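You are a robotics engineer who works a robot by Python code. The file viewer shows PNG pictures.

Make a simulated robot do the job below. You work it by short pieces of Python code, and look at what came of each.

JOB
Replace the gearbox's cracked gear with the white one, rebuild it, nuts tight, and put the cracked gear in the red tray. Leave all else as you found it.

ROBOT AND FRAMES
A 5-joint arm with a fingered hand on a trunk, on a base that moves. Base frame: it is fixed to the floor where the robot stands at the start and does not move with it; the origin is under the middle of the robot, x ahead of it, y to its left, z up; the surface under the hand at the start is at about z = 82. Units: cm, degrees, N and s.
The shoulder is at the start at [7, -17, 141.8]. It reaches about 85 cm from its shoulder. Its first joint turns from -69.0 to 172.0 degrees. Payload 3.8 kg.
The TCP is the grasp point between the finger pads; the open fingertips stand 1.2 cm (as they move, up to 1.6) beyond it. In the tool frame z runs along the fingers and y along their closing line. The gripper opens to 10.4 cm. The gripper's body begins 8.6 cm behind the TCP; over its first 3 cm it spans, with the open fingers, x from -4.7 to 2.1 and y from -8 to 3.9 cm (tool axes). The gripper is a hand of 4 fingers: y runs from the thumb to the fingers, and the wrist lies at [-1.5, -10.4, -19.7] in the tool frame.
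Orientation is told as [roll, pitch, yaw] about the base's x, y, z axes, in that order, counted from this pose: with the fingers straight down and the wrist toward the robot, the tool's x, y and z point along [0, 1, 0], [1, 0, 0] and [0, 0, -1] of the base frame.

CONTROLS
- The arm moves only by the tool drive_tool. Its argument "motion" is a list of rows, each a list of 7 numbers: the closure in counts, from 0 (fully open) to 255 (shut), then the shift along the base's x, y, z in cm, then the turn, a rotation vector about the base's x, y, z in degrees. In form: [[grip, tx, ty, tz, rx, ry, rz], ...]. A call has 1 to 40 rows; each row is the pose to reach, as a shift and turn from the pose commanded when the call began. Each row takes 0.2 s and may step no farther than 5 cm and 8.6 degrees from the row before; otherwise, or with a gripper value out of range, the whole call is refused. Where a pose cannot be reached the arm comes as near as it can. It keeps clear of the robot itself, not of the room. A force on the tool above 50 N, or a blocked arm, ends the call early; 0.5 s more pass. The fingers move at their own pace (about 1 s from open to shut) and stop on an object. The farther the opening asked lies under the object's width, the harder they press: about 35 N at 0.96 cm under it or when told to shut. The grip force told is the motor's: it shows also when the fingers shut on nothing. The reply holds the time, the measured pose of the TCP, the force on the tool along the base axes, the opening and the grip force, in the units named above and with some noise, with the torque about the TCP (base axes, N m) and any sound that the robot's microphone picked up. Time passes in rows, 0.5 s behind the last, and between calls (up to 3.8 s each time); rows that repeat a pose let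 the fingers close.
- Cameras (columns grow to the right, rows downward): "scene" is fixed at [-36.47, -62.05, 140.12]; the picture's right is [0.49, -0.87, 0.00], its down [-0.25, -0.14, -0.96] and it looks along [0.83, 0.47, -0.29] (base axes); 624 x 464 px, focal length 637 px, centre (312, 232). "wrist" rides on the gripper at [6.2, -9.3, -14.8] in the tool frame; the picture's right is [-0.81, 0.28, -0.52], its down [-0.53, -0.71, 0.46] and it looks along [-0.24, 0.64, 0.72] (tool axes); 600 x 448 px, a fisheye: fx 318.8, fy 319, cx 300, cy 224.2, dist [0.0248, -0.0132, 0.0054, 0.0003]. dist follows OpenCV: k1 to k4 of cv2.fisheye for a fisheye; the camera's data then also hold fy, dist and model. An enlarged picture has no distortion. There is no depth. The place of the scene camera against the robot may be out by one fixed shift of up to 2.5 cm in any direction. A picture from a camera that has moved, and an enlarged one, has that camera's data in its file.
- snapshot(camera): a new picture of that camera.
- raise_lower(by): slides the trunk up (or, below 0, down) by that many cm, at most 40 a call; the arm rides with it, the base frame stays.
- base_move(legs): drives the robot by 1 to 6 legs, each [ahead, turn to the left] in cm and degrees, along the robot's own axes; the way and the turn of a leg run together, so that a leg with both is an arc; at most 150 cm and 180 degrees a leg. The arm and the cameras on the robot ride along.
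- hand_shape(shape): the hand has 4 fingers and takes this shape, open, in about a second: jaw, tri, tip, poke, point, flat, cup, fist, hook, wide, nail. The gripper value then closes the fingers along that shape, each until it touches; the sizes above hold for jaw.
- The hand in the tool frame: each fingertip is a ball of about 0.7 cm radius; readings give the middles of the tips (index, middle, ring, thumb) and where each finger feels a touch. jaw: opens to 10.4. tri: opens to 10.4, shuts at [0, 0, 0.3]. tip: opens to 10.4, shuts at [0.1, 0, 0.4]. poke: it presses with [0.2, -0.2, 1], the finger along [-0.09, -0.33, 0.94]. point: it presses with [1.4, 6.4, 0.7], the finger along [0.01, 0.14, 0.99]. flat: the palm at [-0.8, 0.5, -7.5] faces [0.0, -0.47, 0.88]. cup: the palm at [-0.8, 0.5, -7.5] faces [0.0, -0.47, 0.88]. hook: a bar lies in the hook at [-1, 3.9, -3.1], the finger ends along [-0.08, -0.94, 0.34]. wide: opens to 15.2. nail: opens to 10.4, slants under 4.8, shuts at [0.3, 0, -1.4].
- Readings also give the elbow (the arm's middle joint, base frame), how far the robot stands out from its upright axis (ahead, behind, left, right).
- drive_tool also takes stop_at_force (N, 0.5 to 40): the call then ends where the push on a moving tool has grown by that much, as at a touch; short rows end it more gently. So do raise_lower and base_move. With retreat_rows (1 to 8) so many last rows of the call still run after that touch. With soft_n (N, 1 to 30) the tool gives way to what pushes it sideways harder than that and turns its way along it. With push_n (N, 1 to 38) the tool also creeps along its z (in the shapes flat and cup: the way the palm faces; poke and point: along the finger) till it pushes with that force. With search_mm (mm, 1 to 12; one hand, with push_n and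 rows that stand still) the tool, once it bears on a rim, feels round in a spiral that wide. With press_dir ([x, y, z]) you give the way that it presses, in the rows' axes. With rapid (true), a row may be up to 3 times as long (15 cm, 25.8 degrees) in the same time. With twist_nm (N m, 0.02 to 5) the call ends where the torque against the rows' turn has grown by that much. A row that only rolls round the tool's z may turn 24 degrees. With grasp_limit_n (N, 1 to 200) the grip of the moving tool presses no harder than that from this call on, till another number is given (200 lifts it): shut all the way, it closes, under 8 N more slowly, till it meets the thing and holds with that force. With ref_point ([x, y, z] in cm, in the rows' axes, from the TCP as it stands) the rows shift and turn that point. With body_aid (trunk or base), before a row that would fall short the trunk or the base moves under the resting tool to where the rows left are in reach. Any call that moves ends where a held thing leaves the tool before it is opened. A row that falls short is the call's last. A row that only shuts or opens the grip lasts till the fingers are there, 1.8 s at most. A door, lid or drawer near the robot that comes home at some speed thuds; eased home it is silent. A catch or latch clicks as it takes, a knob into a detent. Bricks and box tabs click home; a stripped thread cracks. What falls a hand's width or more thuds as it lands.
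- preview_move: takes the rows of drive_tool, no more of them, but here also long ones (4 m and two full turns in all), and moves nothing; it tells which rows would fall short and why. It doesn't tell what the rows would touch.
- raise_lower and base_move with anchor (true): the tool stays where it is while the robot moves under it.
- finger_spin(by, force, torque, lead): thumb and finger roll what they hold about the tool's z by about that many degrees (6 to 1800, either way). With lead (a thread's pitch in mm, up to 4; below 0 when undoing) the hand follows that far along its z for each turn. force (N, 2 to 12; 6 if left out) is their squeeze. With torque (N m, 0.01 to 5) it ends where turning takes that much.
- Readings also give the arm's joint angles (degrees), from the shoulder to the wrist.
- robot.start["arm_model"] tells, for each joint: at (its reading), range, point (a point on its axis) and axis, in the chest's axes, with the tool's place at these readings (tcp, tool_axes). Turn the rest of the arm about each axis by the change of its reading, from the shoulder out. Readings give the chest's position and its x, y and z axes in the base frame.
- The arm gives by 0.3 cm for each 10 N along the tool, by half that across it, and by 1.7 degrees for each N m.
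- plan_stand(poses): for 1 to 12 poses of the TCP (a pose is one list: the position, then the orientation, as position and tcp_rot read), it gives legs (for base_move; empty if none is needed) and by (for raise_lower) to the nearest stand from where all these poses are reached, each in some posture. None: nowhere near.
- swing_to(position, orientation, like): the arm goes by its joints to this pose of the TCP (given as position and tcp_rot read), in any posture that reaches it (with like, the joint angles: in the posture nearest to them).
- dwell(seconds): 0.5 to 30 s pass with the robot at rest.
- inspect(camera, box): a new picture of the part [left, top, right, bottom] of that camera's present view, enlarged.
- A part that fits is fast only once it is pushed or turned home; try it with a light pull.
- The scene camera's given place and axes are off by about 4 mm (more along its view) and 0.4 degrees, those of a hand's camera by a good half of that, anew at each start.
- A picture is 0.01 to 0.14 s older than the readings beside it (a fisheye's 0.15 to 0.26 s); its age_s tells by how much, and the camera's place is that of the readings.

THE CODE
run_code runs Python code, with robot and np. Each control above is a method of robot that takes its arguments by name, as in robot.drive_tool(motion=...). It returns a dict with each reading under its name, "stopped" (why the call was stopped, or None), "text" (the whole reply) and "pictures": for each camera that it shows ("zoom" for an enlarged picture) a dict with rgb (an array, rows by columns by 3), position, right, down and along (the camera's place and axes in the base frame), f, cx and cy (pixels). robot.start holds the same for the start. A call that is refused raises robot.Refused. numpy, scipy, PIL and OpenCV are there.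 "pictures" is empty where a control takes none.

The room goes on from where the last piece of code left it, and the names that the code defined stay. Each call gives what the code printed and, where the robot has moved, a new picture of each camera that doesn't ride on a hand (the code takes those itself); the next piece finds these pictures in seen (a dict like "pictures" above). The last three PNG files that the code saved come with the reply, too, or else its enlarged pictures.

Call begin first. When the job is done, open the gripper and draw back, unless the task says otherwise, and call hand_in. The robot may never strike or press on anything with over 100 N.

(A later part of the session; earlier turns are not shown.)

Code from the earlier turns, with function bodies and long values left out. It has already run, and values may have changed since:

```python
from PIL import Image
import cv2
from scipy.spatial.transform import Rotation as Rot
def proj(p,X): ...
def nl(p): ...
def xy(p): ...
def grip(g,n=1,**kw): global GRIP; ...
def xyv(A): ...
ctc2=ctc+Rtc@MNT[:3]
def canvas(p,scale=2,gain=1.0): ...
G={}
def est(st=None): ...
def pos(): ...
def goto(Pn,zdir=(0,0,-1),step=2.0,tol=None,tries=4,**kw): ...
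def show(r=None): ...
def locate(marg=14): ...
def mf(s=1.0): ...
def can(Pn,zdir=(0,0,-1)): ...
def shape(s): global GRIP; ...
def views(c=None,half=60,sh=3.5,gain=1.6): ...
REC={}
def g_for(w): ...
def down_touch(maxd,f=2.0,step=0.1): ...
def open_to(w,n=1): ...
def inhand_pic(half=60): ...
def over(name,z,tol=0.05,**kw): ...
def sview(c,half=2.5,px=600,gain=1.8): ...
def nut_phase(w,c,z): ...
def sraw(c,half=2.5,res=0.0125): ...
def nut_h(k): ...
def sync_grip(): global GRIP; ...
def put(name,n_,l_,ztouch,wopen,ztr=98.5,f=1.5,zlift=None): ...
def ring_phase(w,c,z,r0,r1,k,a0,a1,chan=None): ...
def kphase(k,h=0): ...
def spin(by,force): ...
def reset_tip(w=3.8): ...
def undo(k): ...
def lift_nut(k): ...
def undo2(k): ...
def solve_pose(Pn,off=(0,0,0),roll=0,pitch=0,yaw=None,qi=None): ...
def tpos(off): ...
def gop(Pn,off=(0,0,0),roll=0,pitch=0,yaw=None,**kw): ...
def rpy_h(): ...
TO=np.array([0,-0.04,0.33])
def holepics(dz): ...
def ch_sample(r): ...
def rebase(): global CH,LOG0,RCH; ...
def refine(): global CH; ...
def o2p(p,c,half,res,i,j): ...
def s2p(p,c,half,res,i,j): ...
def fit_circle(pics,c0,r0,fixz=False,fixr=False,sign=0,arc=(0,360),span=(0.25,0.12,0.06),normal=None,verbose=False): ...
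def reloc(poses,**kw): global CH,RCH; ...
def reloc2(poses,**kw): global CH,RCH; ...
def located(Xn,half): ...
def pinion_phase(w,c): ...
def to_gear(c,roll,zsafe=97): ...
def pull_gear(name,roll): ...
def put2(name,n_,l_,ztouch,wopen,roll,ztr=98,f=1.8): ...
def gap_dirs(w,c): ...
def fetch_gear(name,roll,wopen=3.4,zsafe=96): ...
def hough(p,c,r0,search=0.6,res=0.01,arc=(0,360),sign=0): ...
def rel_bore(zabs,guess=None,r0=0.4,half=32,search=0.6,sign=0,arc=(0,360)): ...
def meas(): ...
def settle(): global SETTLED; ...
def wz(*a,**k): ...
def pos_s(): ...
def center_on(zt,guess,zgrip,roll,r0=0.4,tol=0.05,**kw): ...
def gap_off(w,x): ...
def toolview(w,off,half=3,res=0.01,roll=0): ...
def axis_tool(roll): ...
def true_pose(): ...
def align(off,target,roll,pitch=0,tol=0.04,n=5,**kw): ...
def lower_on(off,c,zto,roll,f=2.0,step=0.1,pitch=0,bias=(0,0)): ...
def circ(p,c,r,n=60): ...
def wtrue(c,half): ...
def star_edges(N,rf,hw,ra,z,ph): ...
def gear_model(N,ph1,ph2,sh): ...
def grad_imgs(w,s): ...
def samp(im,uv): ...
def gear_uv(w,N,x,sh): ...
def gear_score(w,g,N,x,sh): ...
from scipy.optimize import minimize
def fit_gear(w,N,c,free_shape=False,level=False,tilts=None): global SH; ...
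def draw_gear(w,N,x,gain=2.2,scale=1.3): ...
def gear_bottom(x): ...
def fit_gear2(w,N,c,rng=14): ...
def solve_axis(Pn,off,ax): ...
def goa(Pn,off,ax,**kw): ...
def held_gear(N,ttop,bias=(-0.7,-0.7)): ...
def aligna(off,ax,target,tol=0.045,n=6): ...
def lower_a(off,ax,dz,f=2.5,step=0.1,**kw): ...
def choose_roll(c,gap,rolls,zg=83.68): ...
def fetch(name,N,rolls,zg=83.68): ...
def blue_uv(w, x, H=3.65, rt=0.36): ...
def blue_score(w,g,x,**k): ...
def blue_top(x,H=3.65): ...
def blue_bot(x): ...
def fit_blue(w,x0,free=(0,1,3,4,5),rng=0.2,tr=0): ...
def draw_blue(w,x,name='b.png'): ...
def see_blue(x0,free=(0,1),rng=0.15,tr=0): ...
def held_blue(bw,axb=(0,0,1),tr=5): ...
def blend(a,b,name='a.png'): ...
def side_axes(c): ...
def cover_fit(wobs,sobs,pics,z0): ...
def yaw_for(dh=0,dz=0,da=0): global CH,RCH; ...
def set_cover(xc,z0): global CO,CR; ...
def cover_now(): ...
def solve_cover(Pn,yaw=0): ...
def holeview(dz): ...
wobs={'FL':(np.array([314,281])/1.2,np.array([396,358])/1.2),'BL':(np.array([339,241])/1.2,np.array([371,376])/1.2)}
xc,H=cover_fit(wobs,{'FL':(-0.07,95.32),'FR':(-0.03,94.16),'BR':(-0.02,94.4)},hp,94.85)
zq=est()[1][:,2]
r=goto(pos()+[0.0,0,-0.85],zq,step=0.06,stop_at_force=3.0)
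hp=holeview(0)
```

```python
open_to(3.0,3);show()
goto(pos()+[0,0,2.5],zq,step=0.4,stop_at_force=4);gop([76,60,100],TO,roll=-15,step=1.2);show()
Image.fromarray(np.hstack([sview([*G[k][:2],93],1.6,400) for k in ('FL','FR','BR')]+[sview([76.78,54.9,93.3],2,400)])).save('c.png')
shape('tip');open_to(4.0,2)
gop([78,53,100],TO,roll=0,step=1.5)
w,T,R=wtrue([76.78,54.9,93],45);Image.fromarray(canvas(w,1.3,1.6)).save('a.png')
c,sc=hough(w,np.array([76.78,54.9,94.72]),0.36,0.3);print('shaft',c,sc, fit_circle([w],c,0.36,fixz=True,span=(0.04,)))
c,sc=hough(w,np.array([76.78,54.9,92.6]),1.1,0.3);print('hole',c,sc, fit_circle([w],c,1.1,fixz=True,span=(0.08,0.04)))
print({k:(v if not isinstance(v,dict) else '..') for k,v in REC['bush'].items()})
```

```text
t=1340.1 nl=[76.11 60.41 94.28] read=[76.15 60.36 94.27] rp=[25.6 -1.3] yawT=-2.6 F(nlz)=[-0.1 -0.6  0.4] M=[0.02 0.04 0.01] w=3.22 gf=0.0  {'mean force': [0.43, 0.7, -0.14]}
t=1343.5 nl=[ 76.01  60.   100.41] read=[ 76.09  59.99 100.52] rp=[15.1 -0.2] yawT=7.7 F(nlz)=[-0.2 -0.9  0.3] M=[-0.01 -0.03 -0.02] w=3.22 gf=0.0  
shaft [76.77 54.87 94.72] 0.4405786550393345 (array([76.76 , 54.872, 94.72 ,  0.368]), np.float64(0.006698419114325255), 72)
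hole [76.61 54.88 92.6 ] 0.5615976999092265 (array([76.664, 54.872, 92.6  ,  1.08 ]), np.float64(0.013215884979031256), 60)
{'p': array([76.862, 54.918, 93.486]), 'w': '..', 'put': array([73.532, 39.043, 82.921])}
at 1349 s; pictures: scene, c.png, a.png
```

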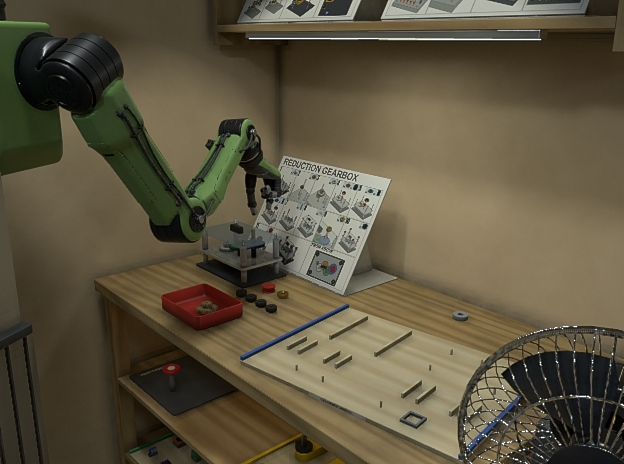

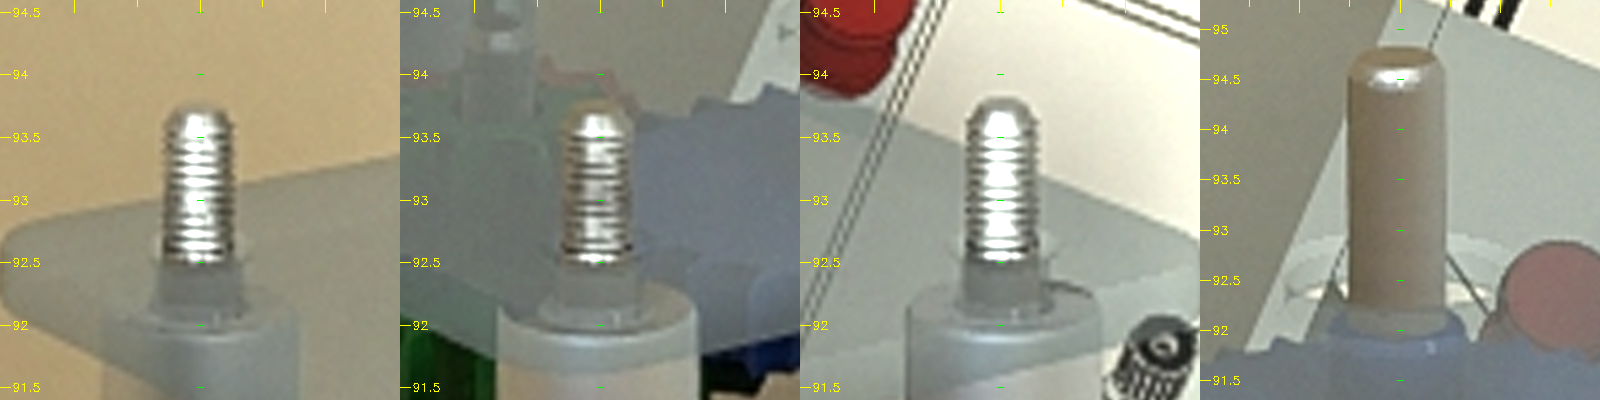

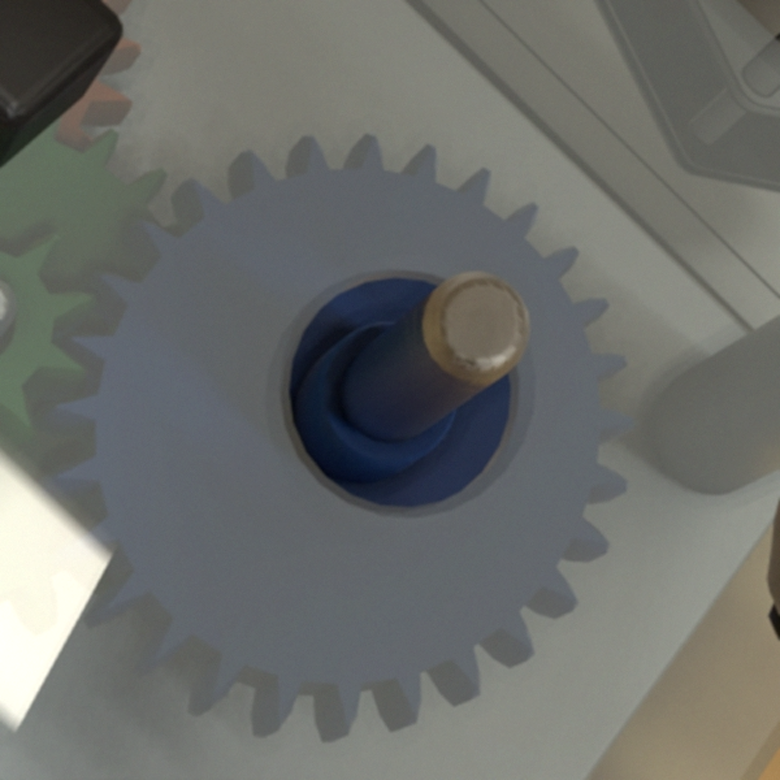

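```python
G['shaft']=np.array([76.76,54.88,94.72])
b=REC['bush']['put']
gop([b[0],b[1]+3,98],TO,roll=3,step=2.5);gop([b[0],b[1],88],TO,roll=3,step=2);gop([b[0],b[1],85],TO,roll=3,step=1,tol=0.08);show()
t,x,e,w=rel_bore(83.3,b,r0=1.38,half=45);print(x,e)
t,x2,e,w=rel_bore(83.3,x[:3],r0=0.6,half=45,search=0.25);print(x2,e)
views([b[0],b[1],83],half=50)
```

```text
t=1353.7 nl=[73.53 39.1  85.37] read=[73.5  39.03 85.44] rp=[-2.9  0.1] yawT=2.8 F(nlz)=[ 0.2  0.1 -0.4] M=[ 0.01 -0.01 -0.01] w=4.25 gf=0.1  
[73.67  39.043 83.3    1.362] 0.51
[73.686 39.031 83.3    0.596] 0.7
at 1354 s; pictures: scene, a.png
```

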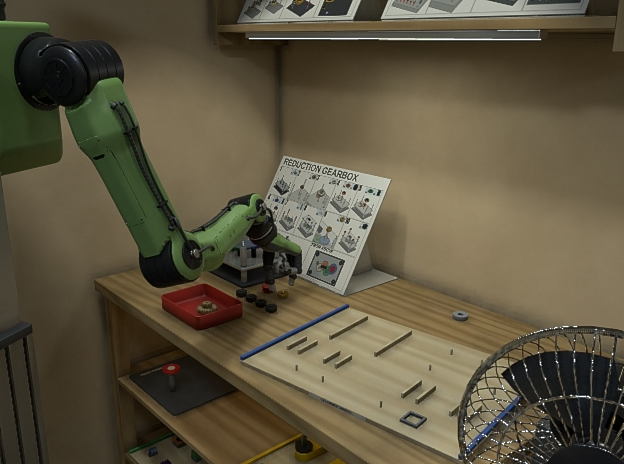

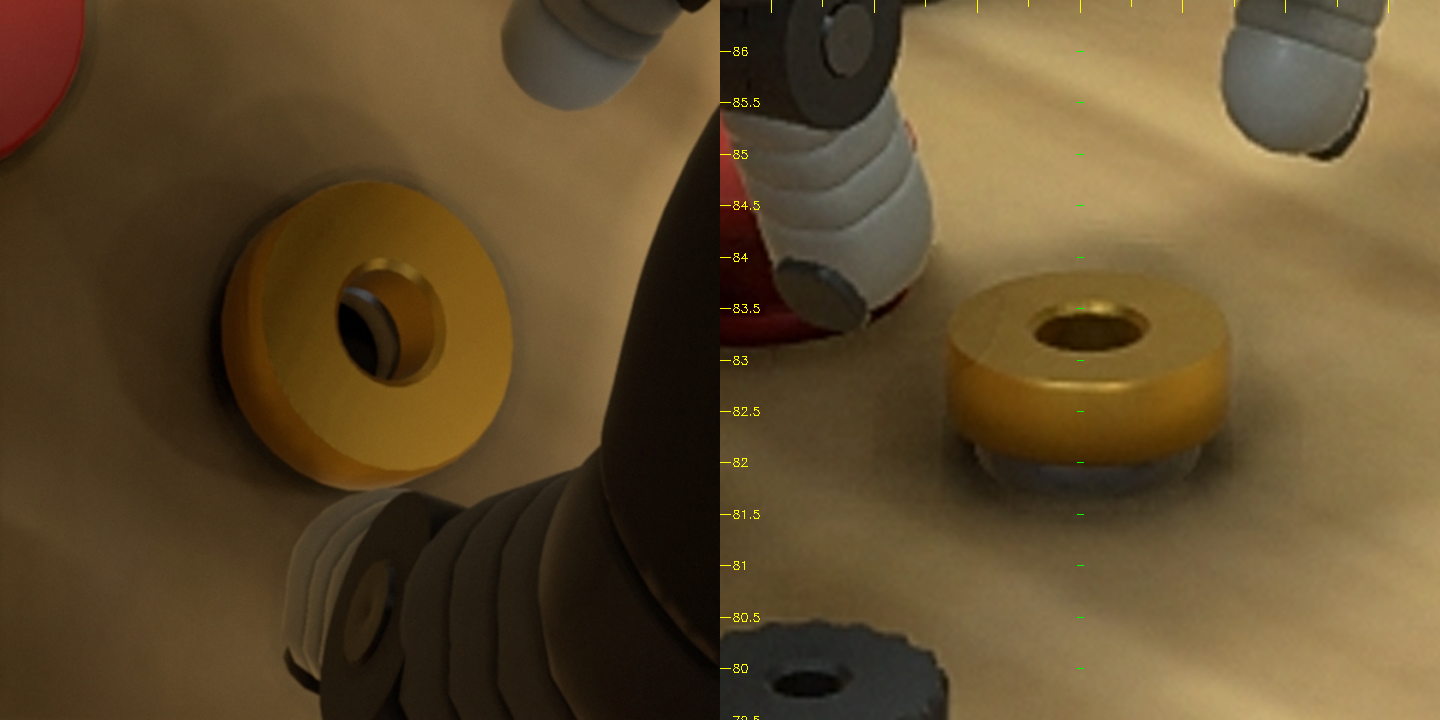

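```python
def rev_uv(w,x,circ):
    R=Rot.from_rotvec(np.radians([x[3],x[4],0])).as_matrix();cam=R.T@(nl(w['position'])-x[:3]);az=np.arctan2(cam[1],cam[0]);Ps=[];Ts=[]
    for r_,z,a0,a1,n_ in circ:
        for a in az+np.radians(np.linspace(a0,a1,n_,endpoint=False)): Ps.append([r_*np.cos(a),r_*np.sin(a),z]);Ts.append([-np.sin(a),np.cos(a),0])
    P=np.array(Ps);Tg=np.array(Ts)
    uv=proj(w,xyv(x[:3]+P@R.T));tv=proj(w,xyv(x[:3]+(P+0.01*Tg)@R.T))-uv;tv/=np.linalg.norm(tv,axis=1,keepdims=True)
    return uv,np.c_[tv[:,1],-tv[:,0]]
def rev_score(w,g,x,circ):
    uv,nv=rev_uv(w,x,circ);gx,gy=samp(g[0],uv),samp(g[1],uv)
    d=np.sqrt(((gx*nv[:,:1]+gy*nv[:,1:])**2).sum(1));m=np.sqrt((gx**2+gy**2).sum(1))
    return ((d/(m+1e-6))**4*m/(m+0.35)).mean()
def fit_rev(w,x0,circ,free=(0,1,3,4),rng=0.2,tr=6,n=1200):
    g=grad_imgs(w,2.5);rs=np.random.RandomState(0);c=[]
    for i in range(n):
        x=np.array(x0,float);x[:2]+=rs.uniform(-rng,rng,2);x[3:5]+=rs.uniform(-tr,tr,2) if 3 in free else 0
        c.append((rev_score(w,g,x,circ),x))
    c.sort(key=lambda o:-o[0]);out=[];g=grad_imgs(w,1.5);idx=list(free);sc_=np.array([.02,.02,.03,1.5,1.5])[idx];n=len(idx)
    for _,x1 in c[:6]:
        def f(y):
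            xx=x1.copy();xx[idx]+=y*sc_;return -rev_score(w,g,xx,circ)
        r=minimize(f,np.zeros(n),method='Nelder-Mead',options=dict(initial_simplex=np.vstack([np.zeros(n),np.eye(n)]),maxfev=300,xatol=0.03,fatol=1e-4))
        xx=x1.copy();xx[idx]+=r.x*sc_;out.append((-r.fun,xx))
    out.sort(key=lambda o:-o[0]);return out[0][1],out[0][0]
def draw_rev(w,x,circ,name='b.png'):
    im=canvas(w,1.2,1.7);im=np.ascontiguousarray(im)
    for u,v in rev_uv(w,x,circ)[0]*1.2: cv2.circle(im,(int(u),int(v)),1,(0,255,255),-1)
    if name: Image.fromarray(im).save(name)
    return im
def held_rev(top,circ,h,half=40,free=(0,1,3,4),tr=6,rng=0.2):
    settle();T,R=est();c=nl(T+R@top);w=wz(c,half);w.update(position=T+R@ctc2)
    x,sc=fit_rev(w,np.r_[c,0,0],circ,free=free,tr=tr,rng=rng);a=Rot.from_rotvec(np.radians([x[3],x[4],0])).as_matrix()@np.array([0,0,-1.])
    t=R.T@(xy(x[:3])-T);a=R.T@xy(a);print('   tilt',x[3:].round(1),'score',round(sc,2),'top',t.round(2),'bot',(t+h*a).round(2));draw_rev(w,x,circ)
    return t,a,t+h*a,w,x
BUSH=[(1.362,0,0,360,90),(0.596,0,0,360,50),(1.39,-0.77,-70,70,40)]
w,x=center_on(83.3,x2[:3],83.0,3,r0=0.6,half=40,search=0.3)
t0,a0,b0,w,xx=held_rev(est()[1].T@(xy(x[:3])-est()[0]),BUSH,1.3);im0=draw_rev(w,xx,BUSH,None)
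r=grip(255,3,grasp_limit_n=8);show();settle();T,R=est();t=R.T@(xy(np.r_[x[:2],83.3])-T)
p=tpos(TO);gop(p+[0,0,1.2],TO,roll=3,step=0.3);gop(p+[0,0,4],TO,roll=3,step=1);show()
top,ax,bot,w,xx=held_rev(t,BUSH,1.3)
Image.fromarray(np.hstack([im0,draw_rev(w,xx,BUSH,None)])).save('b.png');Image.fromarray(sview(pos(),3)).save('c.png')
```

```text
rel [-0.071  0.053] 0.55 [73.63 39.05 82.96]
   rel [ 0.065 -0.052] 0.56 [73.65 39.1  83.07]
   rel [-0.058 -0.003] 0.56 [73.61 39.04 82.93]
   rel [-0.061  0.016] 0.56 [73.61 39.04 82.93]
   tilt [0.6 0.5] score 0.72 top [-0.01  0.02  0.06] bot [0.07 0.01 1.36]
t=1365.2 nl=[73.54 39.09 83.36] read=[73.61 39.03 83.38] rp=[-2.8 -0.1] yawT=3.9 F(nlz)=[-1.4 -1.1 -1. ] M=[ 0.02 -0.02  0.03] w=2.5 gf=8.1  {'mean force': [-0.06, 0.01, 0.14], 'touch': [[0.1, 1.38, 0.35], None, None, [0.05, -1.46, 0.31]]}
t=1368.2 nl=[73.61 39.13 87.43] read=[73.66 39.1  87.5 ] rp=[-3.1  0.1] yawT=1.7 F(nlz)=[ 0.1  0.1 -0.6] M=[ 0.02 -0.02  0.01] w=2.5 gf=7.7  {'touch': [[-0.02, 1.42, 0.41], None, None, [0.05, -1.42, 0.34]]}
   tilt [0.1 0.4] score 0.59 top [-0.1   0.06  0.14] bot [-0.02  0.05  1.44]
at 1369 s; pictures: scene, b.png, c.png
```

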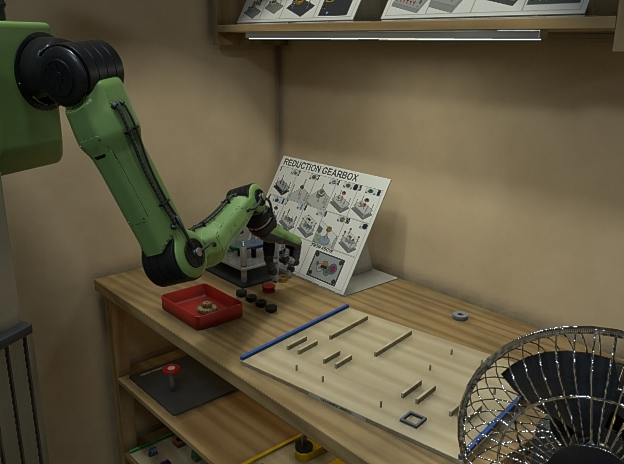

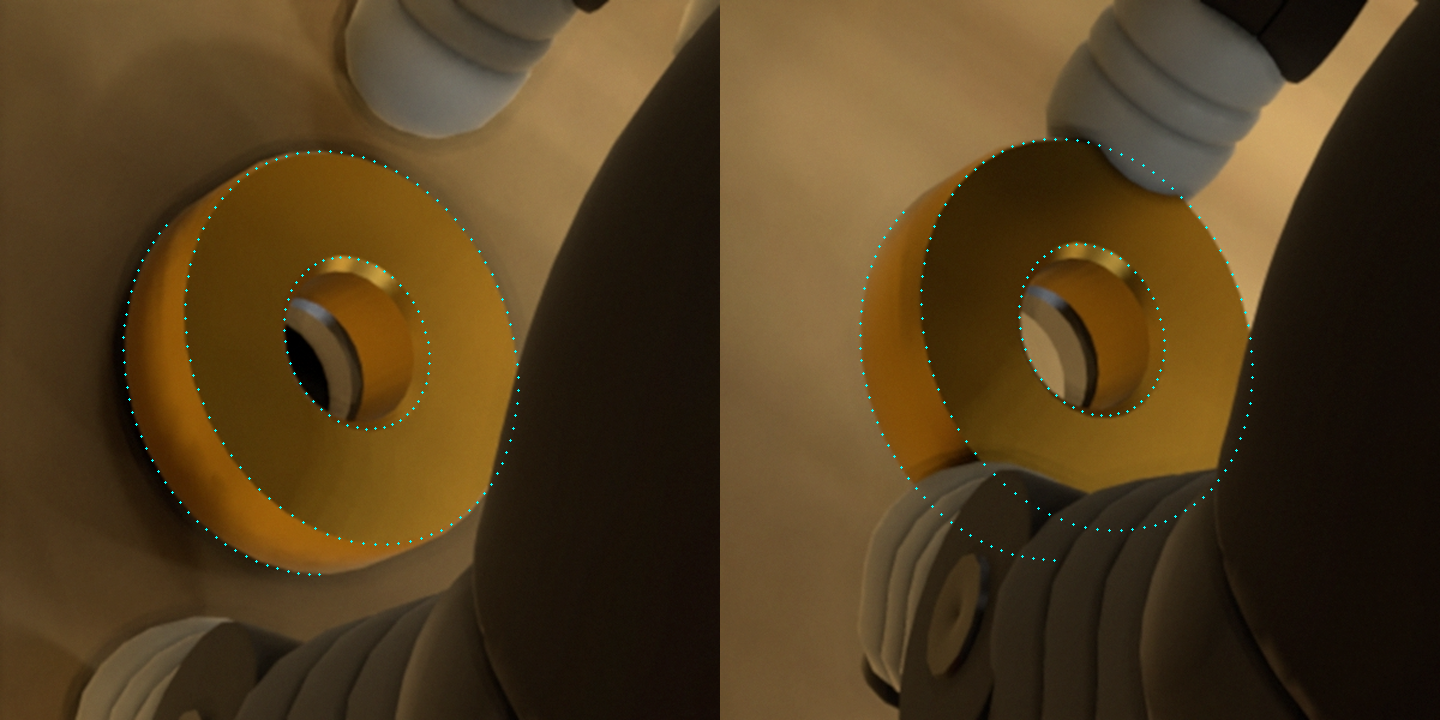

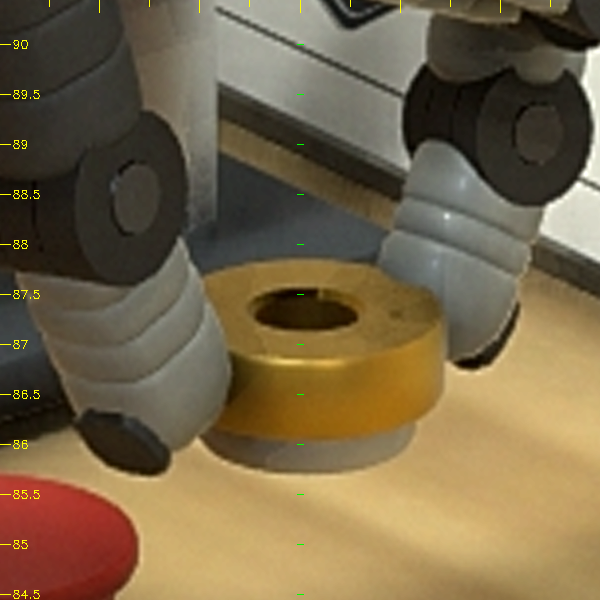

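```python
p=tpos(TO);gop([p[0],p[1],98.5],TO,roll=3,step=2);gop([76.76,54.88,98],TO,roll=3,step=2);show()
top2,ax2,bot2,w,xx=held_rev(top,BUSH,1.3)
top=(top+top2)/2;ax=(ax+ax2)/2;bot=top+1.3*ax
goa(G['shaft']+[0,0,0.45],bot,ax,step=0.5)
e=aligna(bot,ax,G['shaft']+[0,0,0.35]);show()
s0=sview(G['shaft'],2.5)
r=lower_a(bot,ax,1.5,f=1.8,step=0.08)
s1=sview(G['shaft'],2.5)
Image.fromarray(np.hstack([s0,s1])).save('c.png')
top2,ax2,bot2,w,xx=held_rev(top,BUSH,1.3)
```

```text
t=1372.9 nl=[76.81 54.8  98.42] read=[76.73 54.72 98.35] rp=[-2.9 -0.2] yawT=24.2 F(nlz)=[ 0.5 -0.2 -0.5] M=[ 0.   -0.01  0.  ] w=2.5 gf=7.8  {'touch': [[-0.01, 1.4, 0.43], None, None, [-0.13, -1.35, 0.3]]}
   tilt [0.3 0.7] score 0.61 top [-0.13  0.06  0.14] bot [-0.05  0.04  1.44]
   err [ 0.057 -0.013  0.008] fk-map [0.012 0.009 0.029]
   err [ 0.016 -0.025 -0.094] fk-map [ 0.032 -0.064 -0.006]
t=1376.6 nl=[76.67 54.92 96.59] read=[76.69 54.93 96.53] rp=[-3.4 -0.7] yawT=25.5 F(nlz)=[-0.8 -0.3 -0.3] M=[0.   0.02 0.  ] w=2.53 gf=7.9  {'mean force': [-0.03, 0.45, -0.73], 'touch': [[-0.01, 1.35, 0.38], None, None, [0.04, -1.3, 0.28]]}
t=1380.9 nl=[76.63 54.96 95.01] read=[76.66 54.93 95.03] rp=[-3.3 -0.7] yawT=25.5 F(nlz)=[ 0.1  0.9 -0.8] M=[0.01 0.03 0.  ] w=2.53 gf=8.0  {'touch': [[-0.02, 1.44, 0.41], None, None, [-0.01, -1.4, 0.31]]}
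   bottom [76.74 54.87 93.58]
   tilt [ 0.1 -0.1] score 0.59 top [-0.11  0.07  0.14] bot [-0.04  0.05  1.44]
at 1382 s; pictures: scene, c.png, b.png
```

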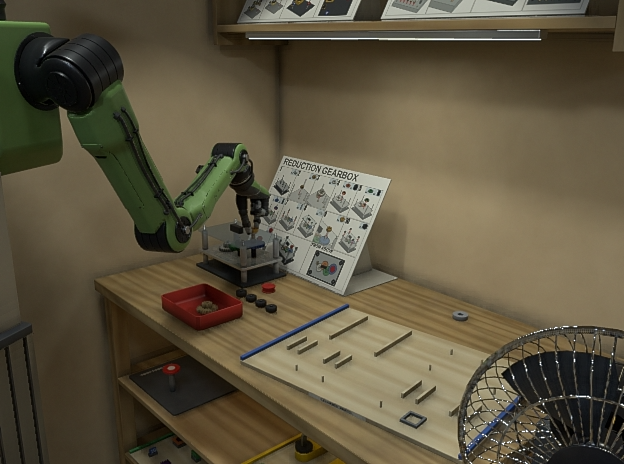

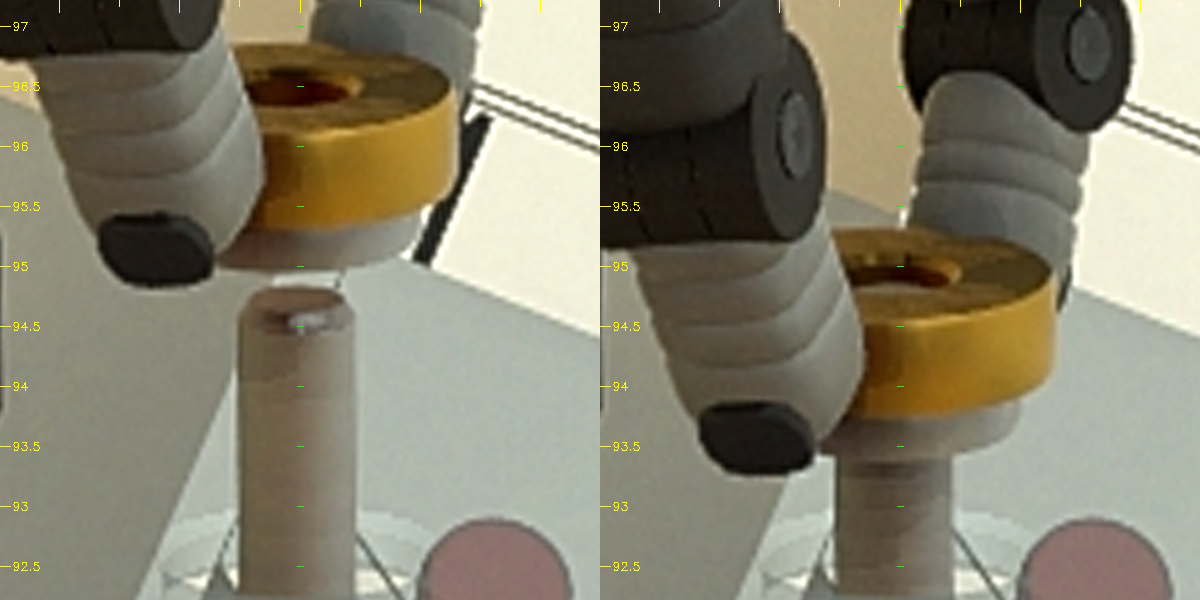

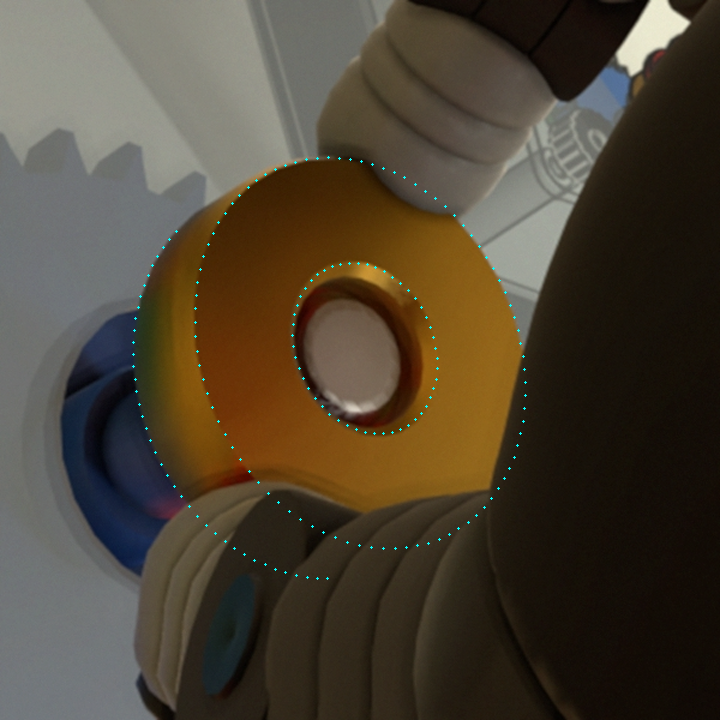

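```python
r=lower_a(bot,ax,pos()[2]-93.85,f=2.0,step=0.08);print(r['stopped'],mf(0.6))
s0=sview(G['shaft']-[0,0,1],2.5)
open_to(4.0,3);show()
p=tpos(TO);gop(p+[0,0,2.5],TO,roll=3,step=0.5);gop(p+[0,0,5],TO,roll=3,step=1)
s1=sview(G['shaft']-[0,0,1],2.5)
Image.fromarray(np.hstack([s0,s1])).save('c.png')
w=wz([76.76,54.88,93.4],40);Image.fromarray(canvas(w,1.2,1.6)).save('a.png')
```

```text
t=1384.5 nl=[76.62 54.98 93.84] read=[76.6  55.   93.93] rp=[-3.3 -0.2] yawT=25.7 F(nlz)=[-0.1  0.1 -0.8] M=[-0.02 -0.02  0.04] w=2.53 gf=8.1  {'touch': [[-0.01, 1.37, 0.41], None, None, [-0.07, -1.25, 0.3]]}
   bottom [76.71 54.89 92.4 ]
None [-0.094  0.115 -0.26 ]
t=1387.3 nl=[76.63 55.   93.91] read=[76.59 54.98 93.95] rp=[-3.3 -0.3] yawT=25.6 F(nlz)=[ 0.4 -0.4 -0.1] M=[-0.06 -0.02 -0.02] w=4.17 gf=0.0  {'mean force': [0.15, -0.09, -0.21]}
at 1390 s; pictures: scene, c.png, a.png
```

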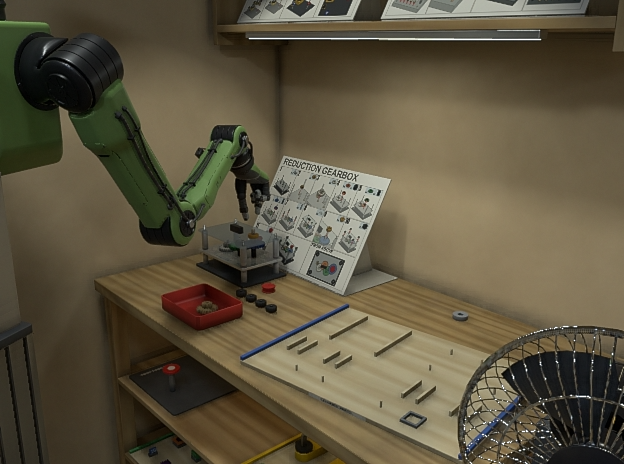

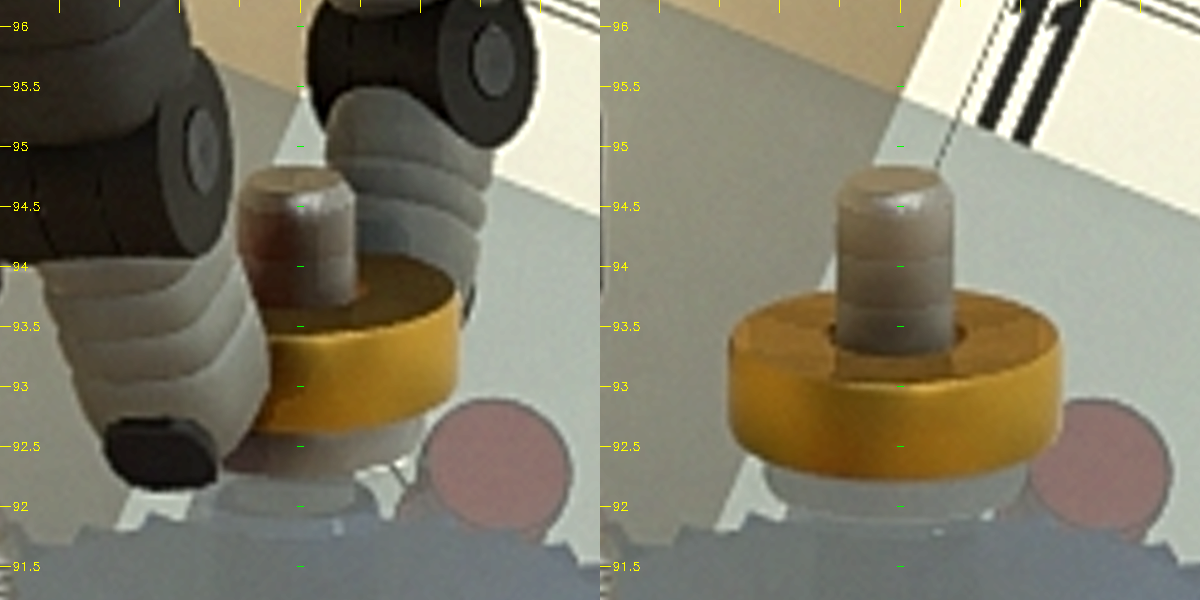

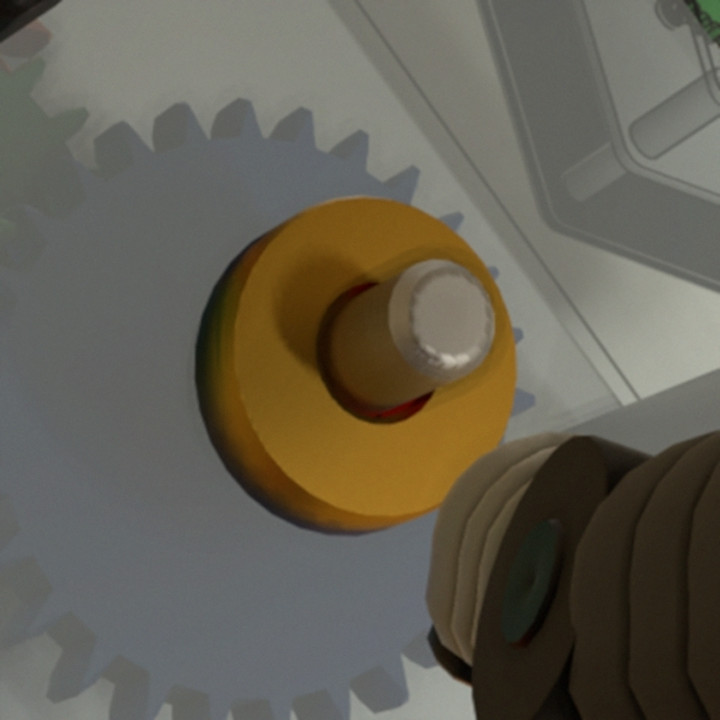

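```python
for k in ('FR','BR','BL','FL'): print(k,{a:(v if not isinstance(v,dict) else '..') for a,v in REC[k].items()})
b=REC['FR']['put']
open_to(3.8,1)
goto([72,44,98.5],step=2.5);goto([b[0]+1,b[1]+1,92],step=2.5);gop([b[0],b[1],85.2],TO,roll=0,step=1.5,tol=0.08);show()
t,x,e,w=rel_bore(83.5,b,r0=0.4,half=40);print(x,e)
views([b[0],b[1],83],half=45)
```

```text
FR {'p': array([71.026, 51.174, 94.388]), 'w': '..', 'held': '..', 'put': array([66.504, 33.952, 83.348]), 'putheld': '..', 'putpic': '..'}
BR {'p': array([81.029, 51.184, 94.462]), 'w': '..', 'held': '..', 'put': array([66.437, 37.988, 83.441]), 'putheld': '..', 'putpic': '..'}
BL {'p': array([80.849, 68.807, 94.376]), 'w': '..', 'held': '..', 'put': array([66.515, 41.941, 83.433]), 'putheld': '..', 'putpic': '..'}
FL {'p': array([70.932, 68.82 , 94.423]), 'w': '..', 'held': '..', 'put': array([66.5  , 45.881, 83.424]), 'putheld': '..', 'putpic': '..'}
t=1395.4 nl=[66.53 34.01 85.53] read=[66.55 33.79 85.53] rp=[0.1 0.1] yawT=-6.4 F(nlz)=[ 0.3  0.4 -0.4] M=[ 0.02 -0.02  0.  ] w=4.07 gf=0.0  
[66.368 33.978 83.5    0.4  ] 0.42
at 1396 s; pictures: scene, a.png
```

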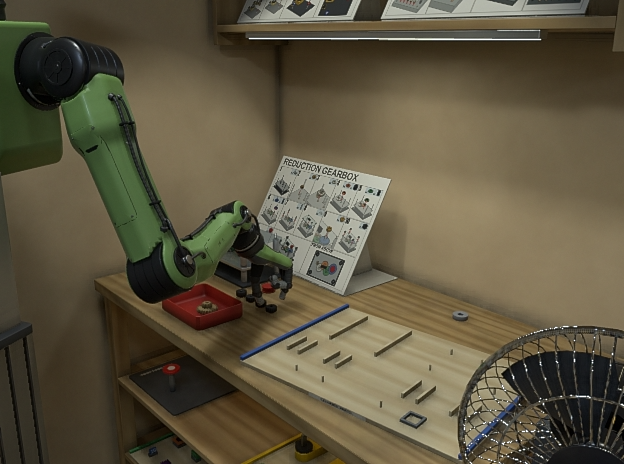

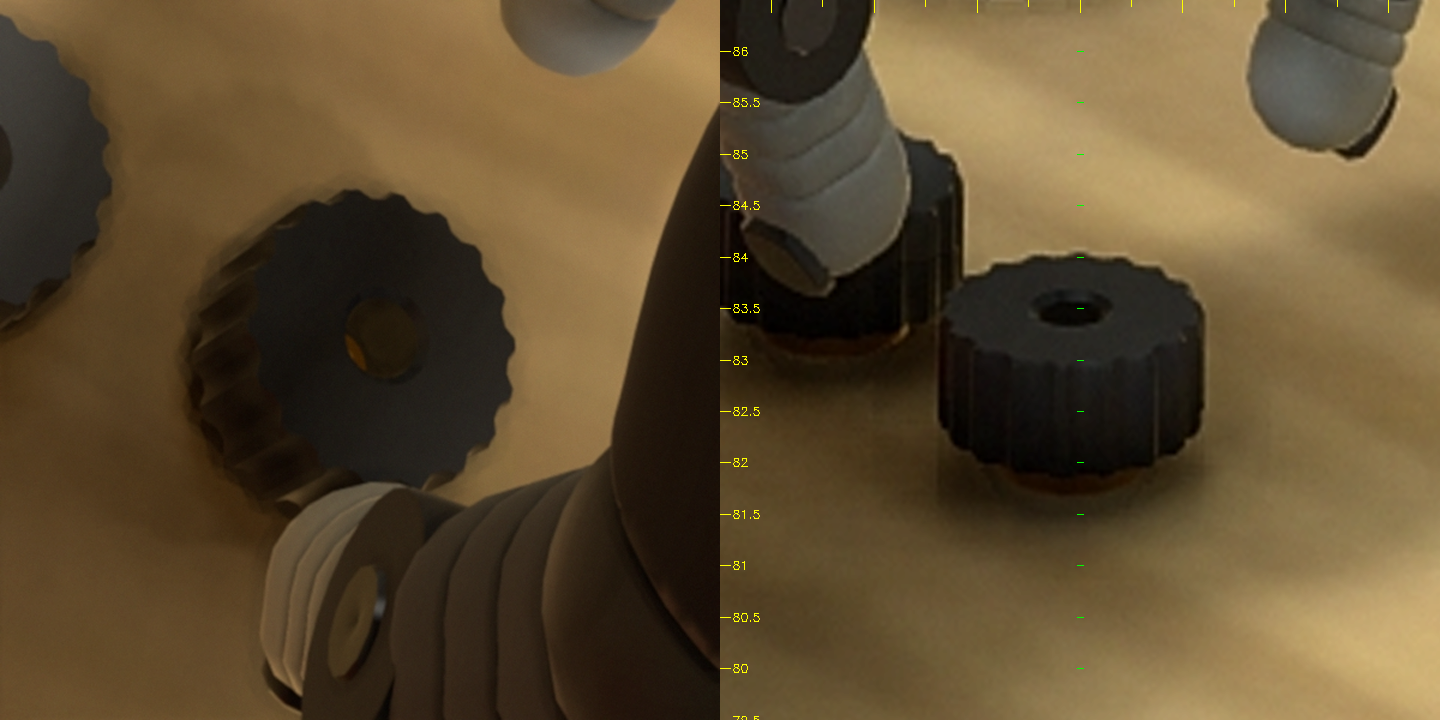

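```python
NP=dict(r=1.29,d=0.07,h=1.1,rb=0.4)
def nut_uv(w,x,p=None):
    p=p or NP
    R=Rot.from_rotvec(np.radians([x[3],x[4],0])).as_matrix();cam=R.T@(nl(w['position'])-x[:3]);az=np.arctan2(cam[1],cam[0])
    fr=np.array([.12,.3,.5,.7,.88]);A=(np.arange(18)[:,None]+fr).ravel()*2*np.pi/18+np.radians(x[5]);F=np.tile(fr,18)
    def pt(A,F,z):
        r_=p['r']-p['d']*4*F*(1-F);return np.c_[r_*np.cos(A),r_*np.sin(A),z+0*A]
    P1=pt(A,F,0);T1=pt(A+0.01*2*np.pi/18,F+0.01,0)-P1
    nb=np.cos(A-az)>0.25;P2=P1[nb]-[0,0,p['h']];T2=T1[nb]
    a=np.linspace(0,2*np.pi,30,endpoint=False);P3=np.c_[p['rb']*np.cos(a),p['rb']*np.sin(a),0*a];T3=np.c_[-np.sin(a),np.cos(a),0*a]
    P=np.vstack([P1,P2,P3]);Tg=np.vstack([T1,T2,T3]);Tg/=np.linalg.norm(Tg,axis=1,keepdims=True)
    uv=proj(w,xyv(x[:3]+P@R.T));tv=proj(w,xyv(x[:3]+(P+0.01*Tg)@R.T))-uv;tv/=np.linalg.norm(tv,axis=1,keepdims=True)
    return uv,np.c_[tv[:,1],-tv[:,0]]
def nut_score(w,g,x,p=None):
    uv,nv=nut_uv(w,x,p);gx,gy=samp(g[0],uv),samp(g[1],uv)
    d=np.sqrt(((gx*nv[:,:1]+gy*nv[:,1:])**2).sum(1));m=np.sqrt((gx**2+gy**2).sum(1))
    return ((d/(m+1e-6))**4*m/(m+0.3)).mean()
def fit_nut(w,x0,free=(0,1,5),rng=0.2,tr=5,n=1500):
    g=grad_imgs(w,2.5);rs=np.random.RandomState(0);c=[]
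    for i in range(n):
        x=np.array(x0,float);x[:2]+=rs.uniform(-rng,rng,2);x[5]=rs.uniform(0,20)
        if 3 in free: x[3:5]+=rs.uniform(-tr,tr,2)
        c.append((nut_score(w,g,x),x))
    c.sort(key=lambda o:-o[0]);out=[];g=grad_imgs(w,1.6);idx=list(free);sc_=np.array([.02,.02,.03,1.5,1.5,2])[idx];n=len(idx)
    for _,x1 in c[:8]:
        def f(y):
            xx=x1.copy();xx[idx]+=y*sc_;return -nut_score(w,g,xx)
        r=minimize(f,np.zeros(n),method='Nelder-Mead',options=dict(initial_simplex=np.vstack([np.zeros(n),np.eye(n)]),maxfev=300,xatol=0.03,fatol=1e-4))
        xx=x1.copy();xx[idx]+=r.x*sc_;out.append((-r.fun,xx))
    out.sort(key=lambda o:-o[0]);return out[0][1],out[0][0]
def draw_nut(w,x,name='b.png',sc=1.2):
    im=np.ascontiguousarray(canvas(w,sc,2.0))
    for u,v in nut_uv(w,x)[0]*sc: cv2.circle(im,(int(u),int(v)),1,(0,255,255),-1)
    if name: Image.fromarray(im).save(name)
    return im
def see_nut(c,free=(0,1,5),rng=0.2,tr=5,half=36):
    w=wz(np.array(c[:3])-[0,0,.3],half);T,R=est();w.update(position=T+R@ctc2)
    x,sc=fit_nut(w,np.r_[c[:3],0,0,0],free=free,rng=rng,tr=tr);return w,x,sc,T,R
w,x,sc,T,R=see_nut(x[:3]);print(x,sc)
g=grad_imgs(w,1.6)
def f(y):
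    xx=x.copy();xx[[0,1,5]]+=y[:3]*[.02,.02,2];return -nut_score(w,g,xx,dict(r=1.29+y[3]*.02,d=.07+y[4]*.02,h=1.1+y[5]*.05,rb=.4+y[6]*.02))
r=minimize(f,np.zeros(7),method='Nelder-Mead',options=dict(initial_simplex=np.vstack([np.zeros(7),np.eye(7)]),maxfev=900));y=r.x
NP=dict(r=1.29+y[3]*.02,d=.07+y[4]*.02,h=1.1+y[5]*.05,rb=.4+y[6]*.02);print(NP,r.fun)
w,x,sc,T,R=see_nut(x[:3],free=(0,1,3,4,5));print(x,sc);draw_nut(w,x,sc=1.5)
```

```text
[66.372 33.974 83.5    0.     0.     9.755] 0.5119448703129946
{'r': np.float64(1.2806827326174333), 'd': np.float64(0.1072900662899979), 'h': np.float64(1.116931434866437), 'rb': np.float64(0.41880551383921083)} -0.6161780093436197
[66.365 34.001 83.5   -0.459  0.527  8.914] 0.6186356125663632
at 1396 s; pictures: b.png
```

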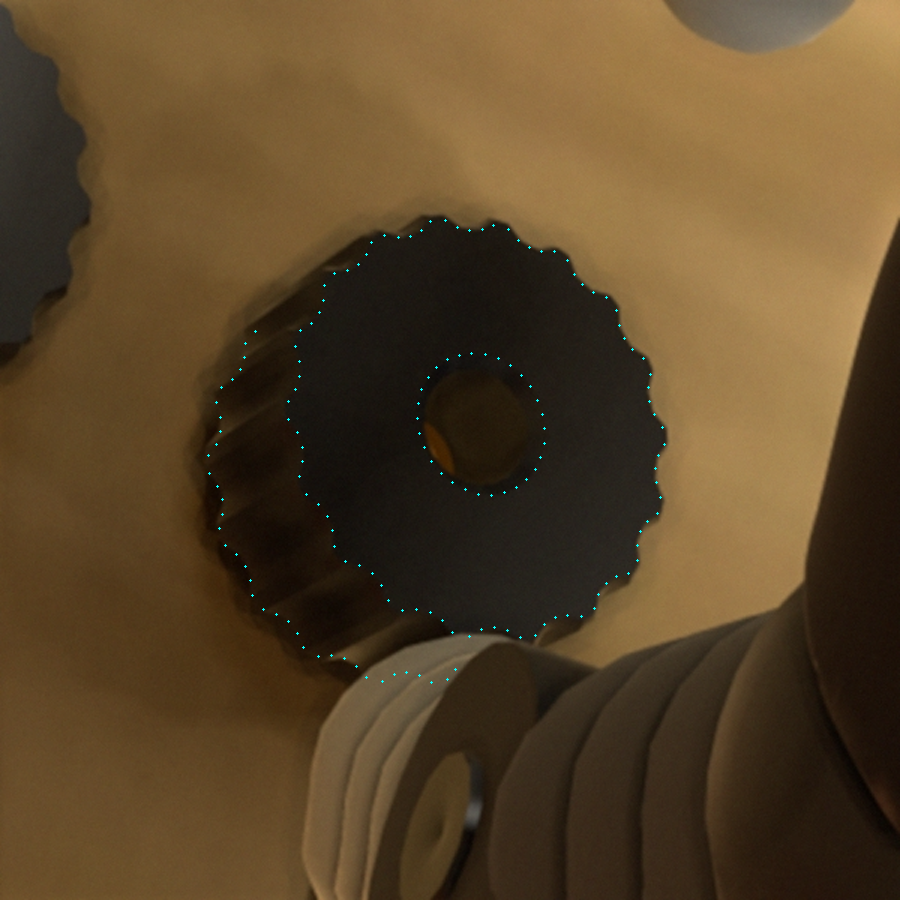

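```python
def held_nut(top):
    settle();T,R=est();w,x,sc,T,R=see_nut(nl(T+R@top),free=(0,1,3,4,5))
    a=Rot.from_rotvec(np.radians([x[3],x[4],0])).as_matrix()@np.array([0,0,-1.]);t=R.T@(xy(x[:3])-T);a=R.T@xy(a)
    print('   nut tilt',x[3:5].round(1),'score',round(sc,2),'top',t.round(2),'bot',(t+1.5*a).round(2));draw_nut(w,x)
    return t,a,t+1.5*a,w,x
def pick_nut(c):
    c=np.array([c[0],c[1],83.5]);w,x,sc,T,R=see_nut(c,rng=0.35);print('   nut at',x.round(2),round(sc,2));assert sc>0.4
    gop([x[0],x[1],83.05],TO,roll=0,tol=0.05,step=0.3,stop_at_force=2.5)
    for i in range(4):
        w,x,sc,T,R=see_nut(x[:3]);d=x[:2]-tpos(TO)[:2];print('   rel',d.round(3),round(sc,2),tpos(TO).round(2))
        if np.abs(d).max()<0.06 or i==3: break
        gop([x[0],x[1],83.05],TO,roll=0)
    r=grip(255,3,grasp_limit_n=8);show();settle();T,R=est();t=R.T@(xy(np.r_[x[:2],83.5])-T)
    p=tpos(TO);gop(p+[0,0,1.5],TO,roll=0,step=0.3);gop(p+[0,0,4.5],TO,roll=0,step=1);show()
    return held_nut(t)
top,ax,bot,w,x=pick_nut(x[:3])
p=pos();goto([p[0]+1,p[1]+1,92],step=2);goto([71,43,98.5],step=2);goto([*G['FR'][:2],98],step=2);show()
def aim_nut(k,top,ax):
    t2,a2,b2,w,x=held_nut(top);top=(top+2*t2)/3;ax=(ax+2*a2)/3;ax/=np.linalg.norm(ax);bot=top+1.5*ax
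    S=np.r_[G[k][:2],93.78];goa(S+[0,0,0.5],bot,ax,step=0.5)
    e=aligna(bot,ax,S+[0,0,0.35]);show();return top,ax,bot
top,ax,bot=aim_nut('FR',top,ax)
Image.fromarray(sview([*G['FR'][:2],94.5],2.5)).save('c.png')
```

```text
nut at [66.36 34.   83.5   0.    0.    9.28] 0.62
   rel [ 0.017 -0.116] 0.6 [66.32 34.08 83.03]
   rel [0.015 0.039] 0.65 [66.43 33.91 83.15]
t=1404.6 nl=[66.46 33.91 83.48] read=[66.4  33.94 83.42] rp=[ 0.1 -0.1] yawT=-4.1 F(nlz)=[ 0.4  0.4 -0.4] M=[-0.02  0.02  0.  ] w=2.24 gf=7.9  {'mean force': [0.08, 0.03, 0.13], 'touch': [[0.05, 1.2, 0.38], None, None, [0.01, -1.28, 0.35]]}
t=1407.8 nl=[66.46 33.95 87.99] read=[66.52 33.98 88.07] rp=[0.1 0.2] yawT=-9.2 F(nlz)=[ 0.4 -0.6 -0.1] M=[ 0.02 -0.    0.  ] w=2.24 gf=8.0  {'touch': [[-0.01, 1.22, 0.43], None, None, [0.03, -1.3, 0.22]]}
   nut tilt [-0.3  0.6] score 0.6 top [ 0.02 -0.02 -0.02] bot [ 0.01 -0.03  1.48]
t=1412.7 nl=[71.02 51.28 98.01] read=[71.01 51.31 98.08] rp=[ 0.3 -0.4] yawT=17.6 F(nlz)=[ 0.3 -0.8  0. ] M=[ 0.    0.02 -0.03] w=2.24 gf=8.2  {'touch': [[0.0, 1.21, 0.36], None, None, [-0.04, -1.31, 0.33]]}
   nut tilt [ 0.2 -0.3] score 0.62 top [ 0.02 -0.01 -0.02] bot [ 0.02 -0.02  1.48]
   err [ 0.063  0.066 -0.152] fk-map [ 0.03  -0.009  0.016]
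   err [ 0.049 -0.017 -0.114] fk-map [-0.002 -0.007  0.004]
   err [ 0.028  0.027 -0.018] fk-map [-0.043  0.014 -0.07 ]
t=1417.7 nl=[70.99 51.12 95.56] read=[71.04 51.07 95.71] rp=[0.2 0.1] yawT=17.7 F(nlz)=[ 0.1  0.3 -0.5] M=[-0.02 -0.03  0.  ] w=2.31 gf=8.2  {'mean force': [-0.4, 0.08, -0.19], 'touch': [[-0.05, 1.16, 0.4], None, None, [-0.02, -1.36, 0.15]]}
at 1418 s; pictures: scene, b.png, c.png
```

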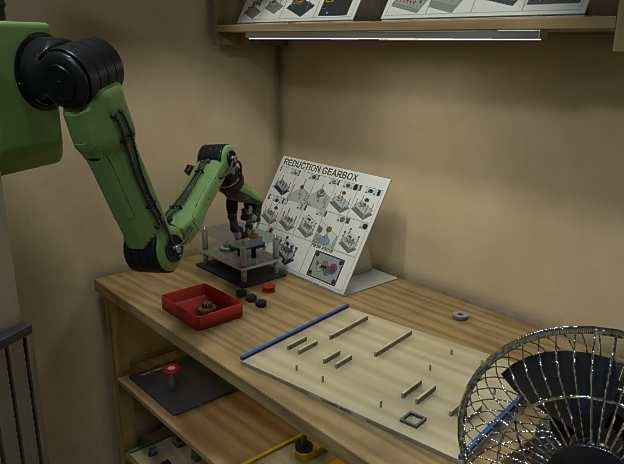

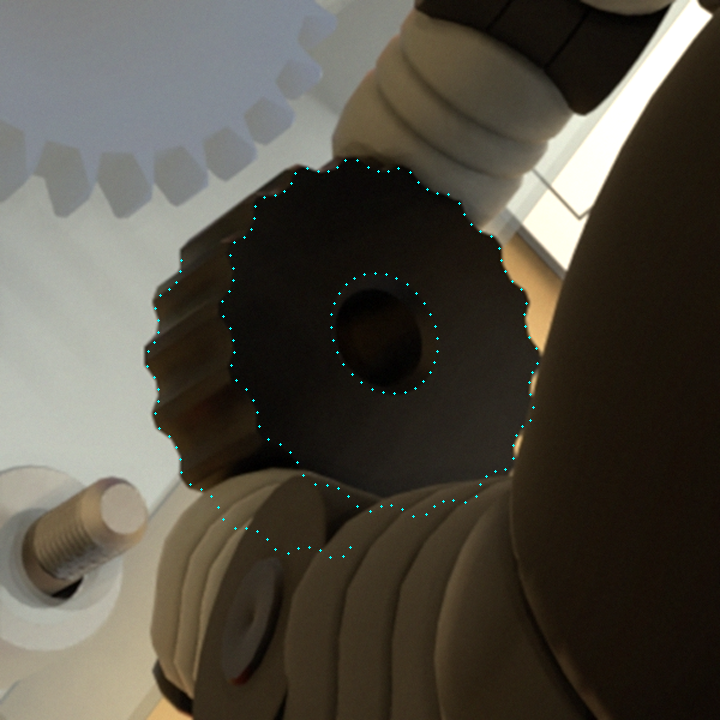

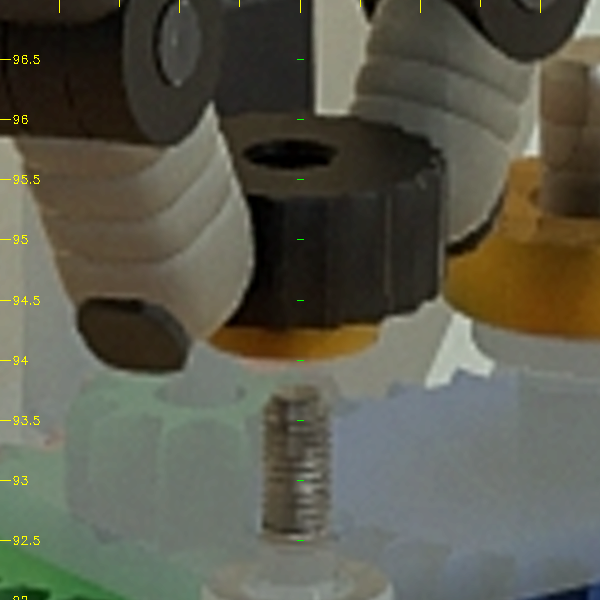

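```python
r=lower_a(bot,ax,1.35,f=2.0,step=0.07);print(r['stopped'],mf(0.6))
t2,a2,b2,w,x=held_nut(top)
print(nut_h('FR'))
Image.fromarray(sview([*G['FR'][:2],94.0],2.5)).save('c.png')
```

```text
t=1421.8 nl=[71.09 51.2  94.49] read=[71.22 51.13 94.37] rp=[ 0.2 -0.4] yawT=18.0 F(nlz)=[ 1.8 -0.5 -1.2] M=[-0.02  0.    0.  ] w=2.14 gf=8.1 STOP: stopped in row 18: the force on the tool changed by as much as was asked; the commanded pose now lies on the row's line, as far along as the tool got {'touch': [[0.02, 1.3, 0.38], None, None, [-0.03, -1.33, 0.26]], 'stopped in row 18': "the force on the tool changed by as much as was asked; the commanded pose now lies on the row's line, as far along as the tool got"}
   bottom [71.07 51.22 93.01]
stopped in row 18: the force on the tool changed by as much as was asked; the commanded pose now lies on the row's line, as far along as the tool got [ 1.13   0.494 -0.46 ]
   nut tilt [-0.3  0.3] score 0.62 top [ 0.03  0.01 -0.02] bot [ 0.01 -0.01  1.48]
(np.float32(0.414), np.float32(0.043), 0.73)
at 1423 s; pictures: scene, b.png, c.png
```

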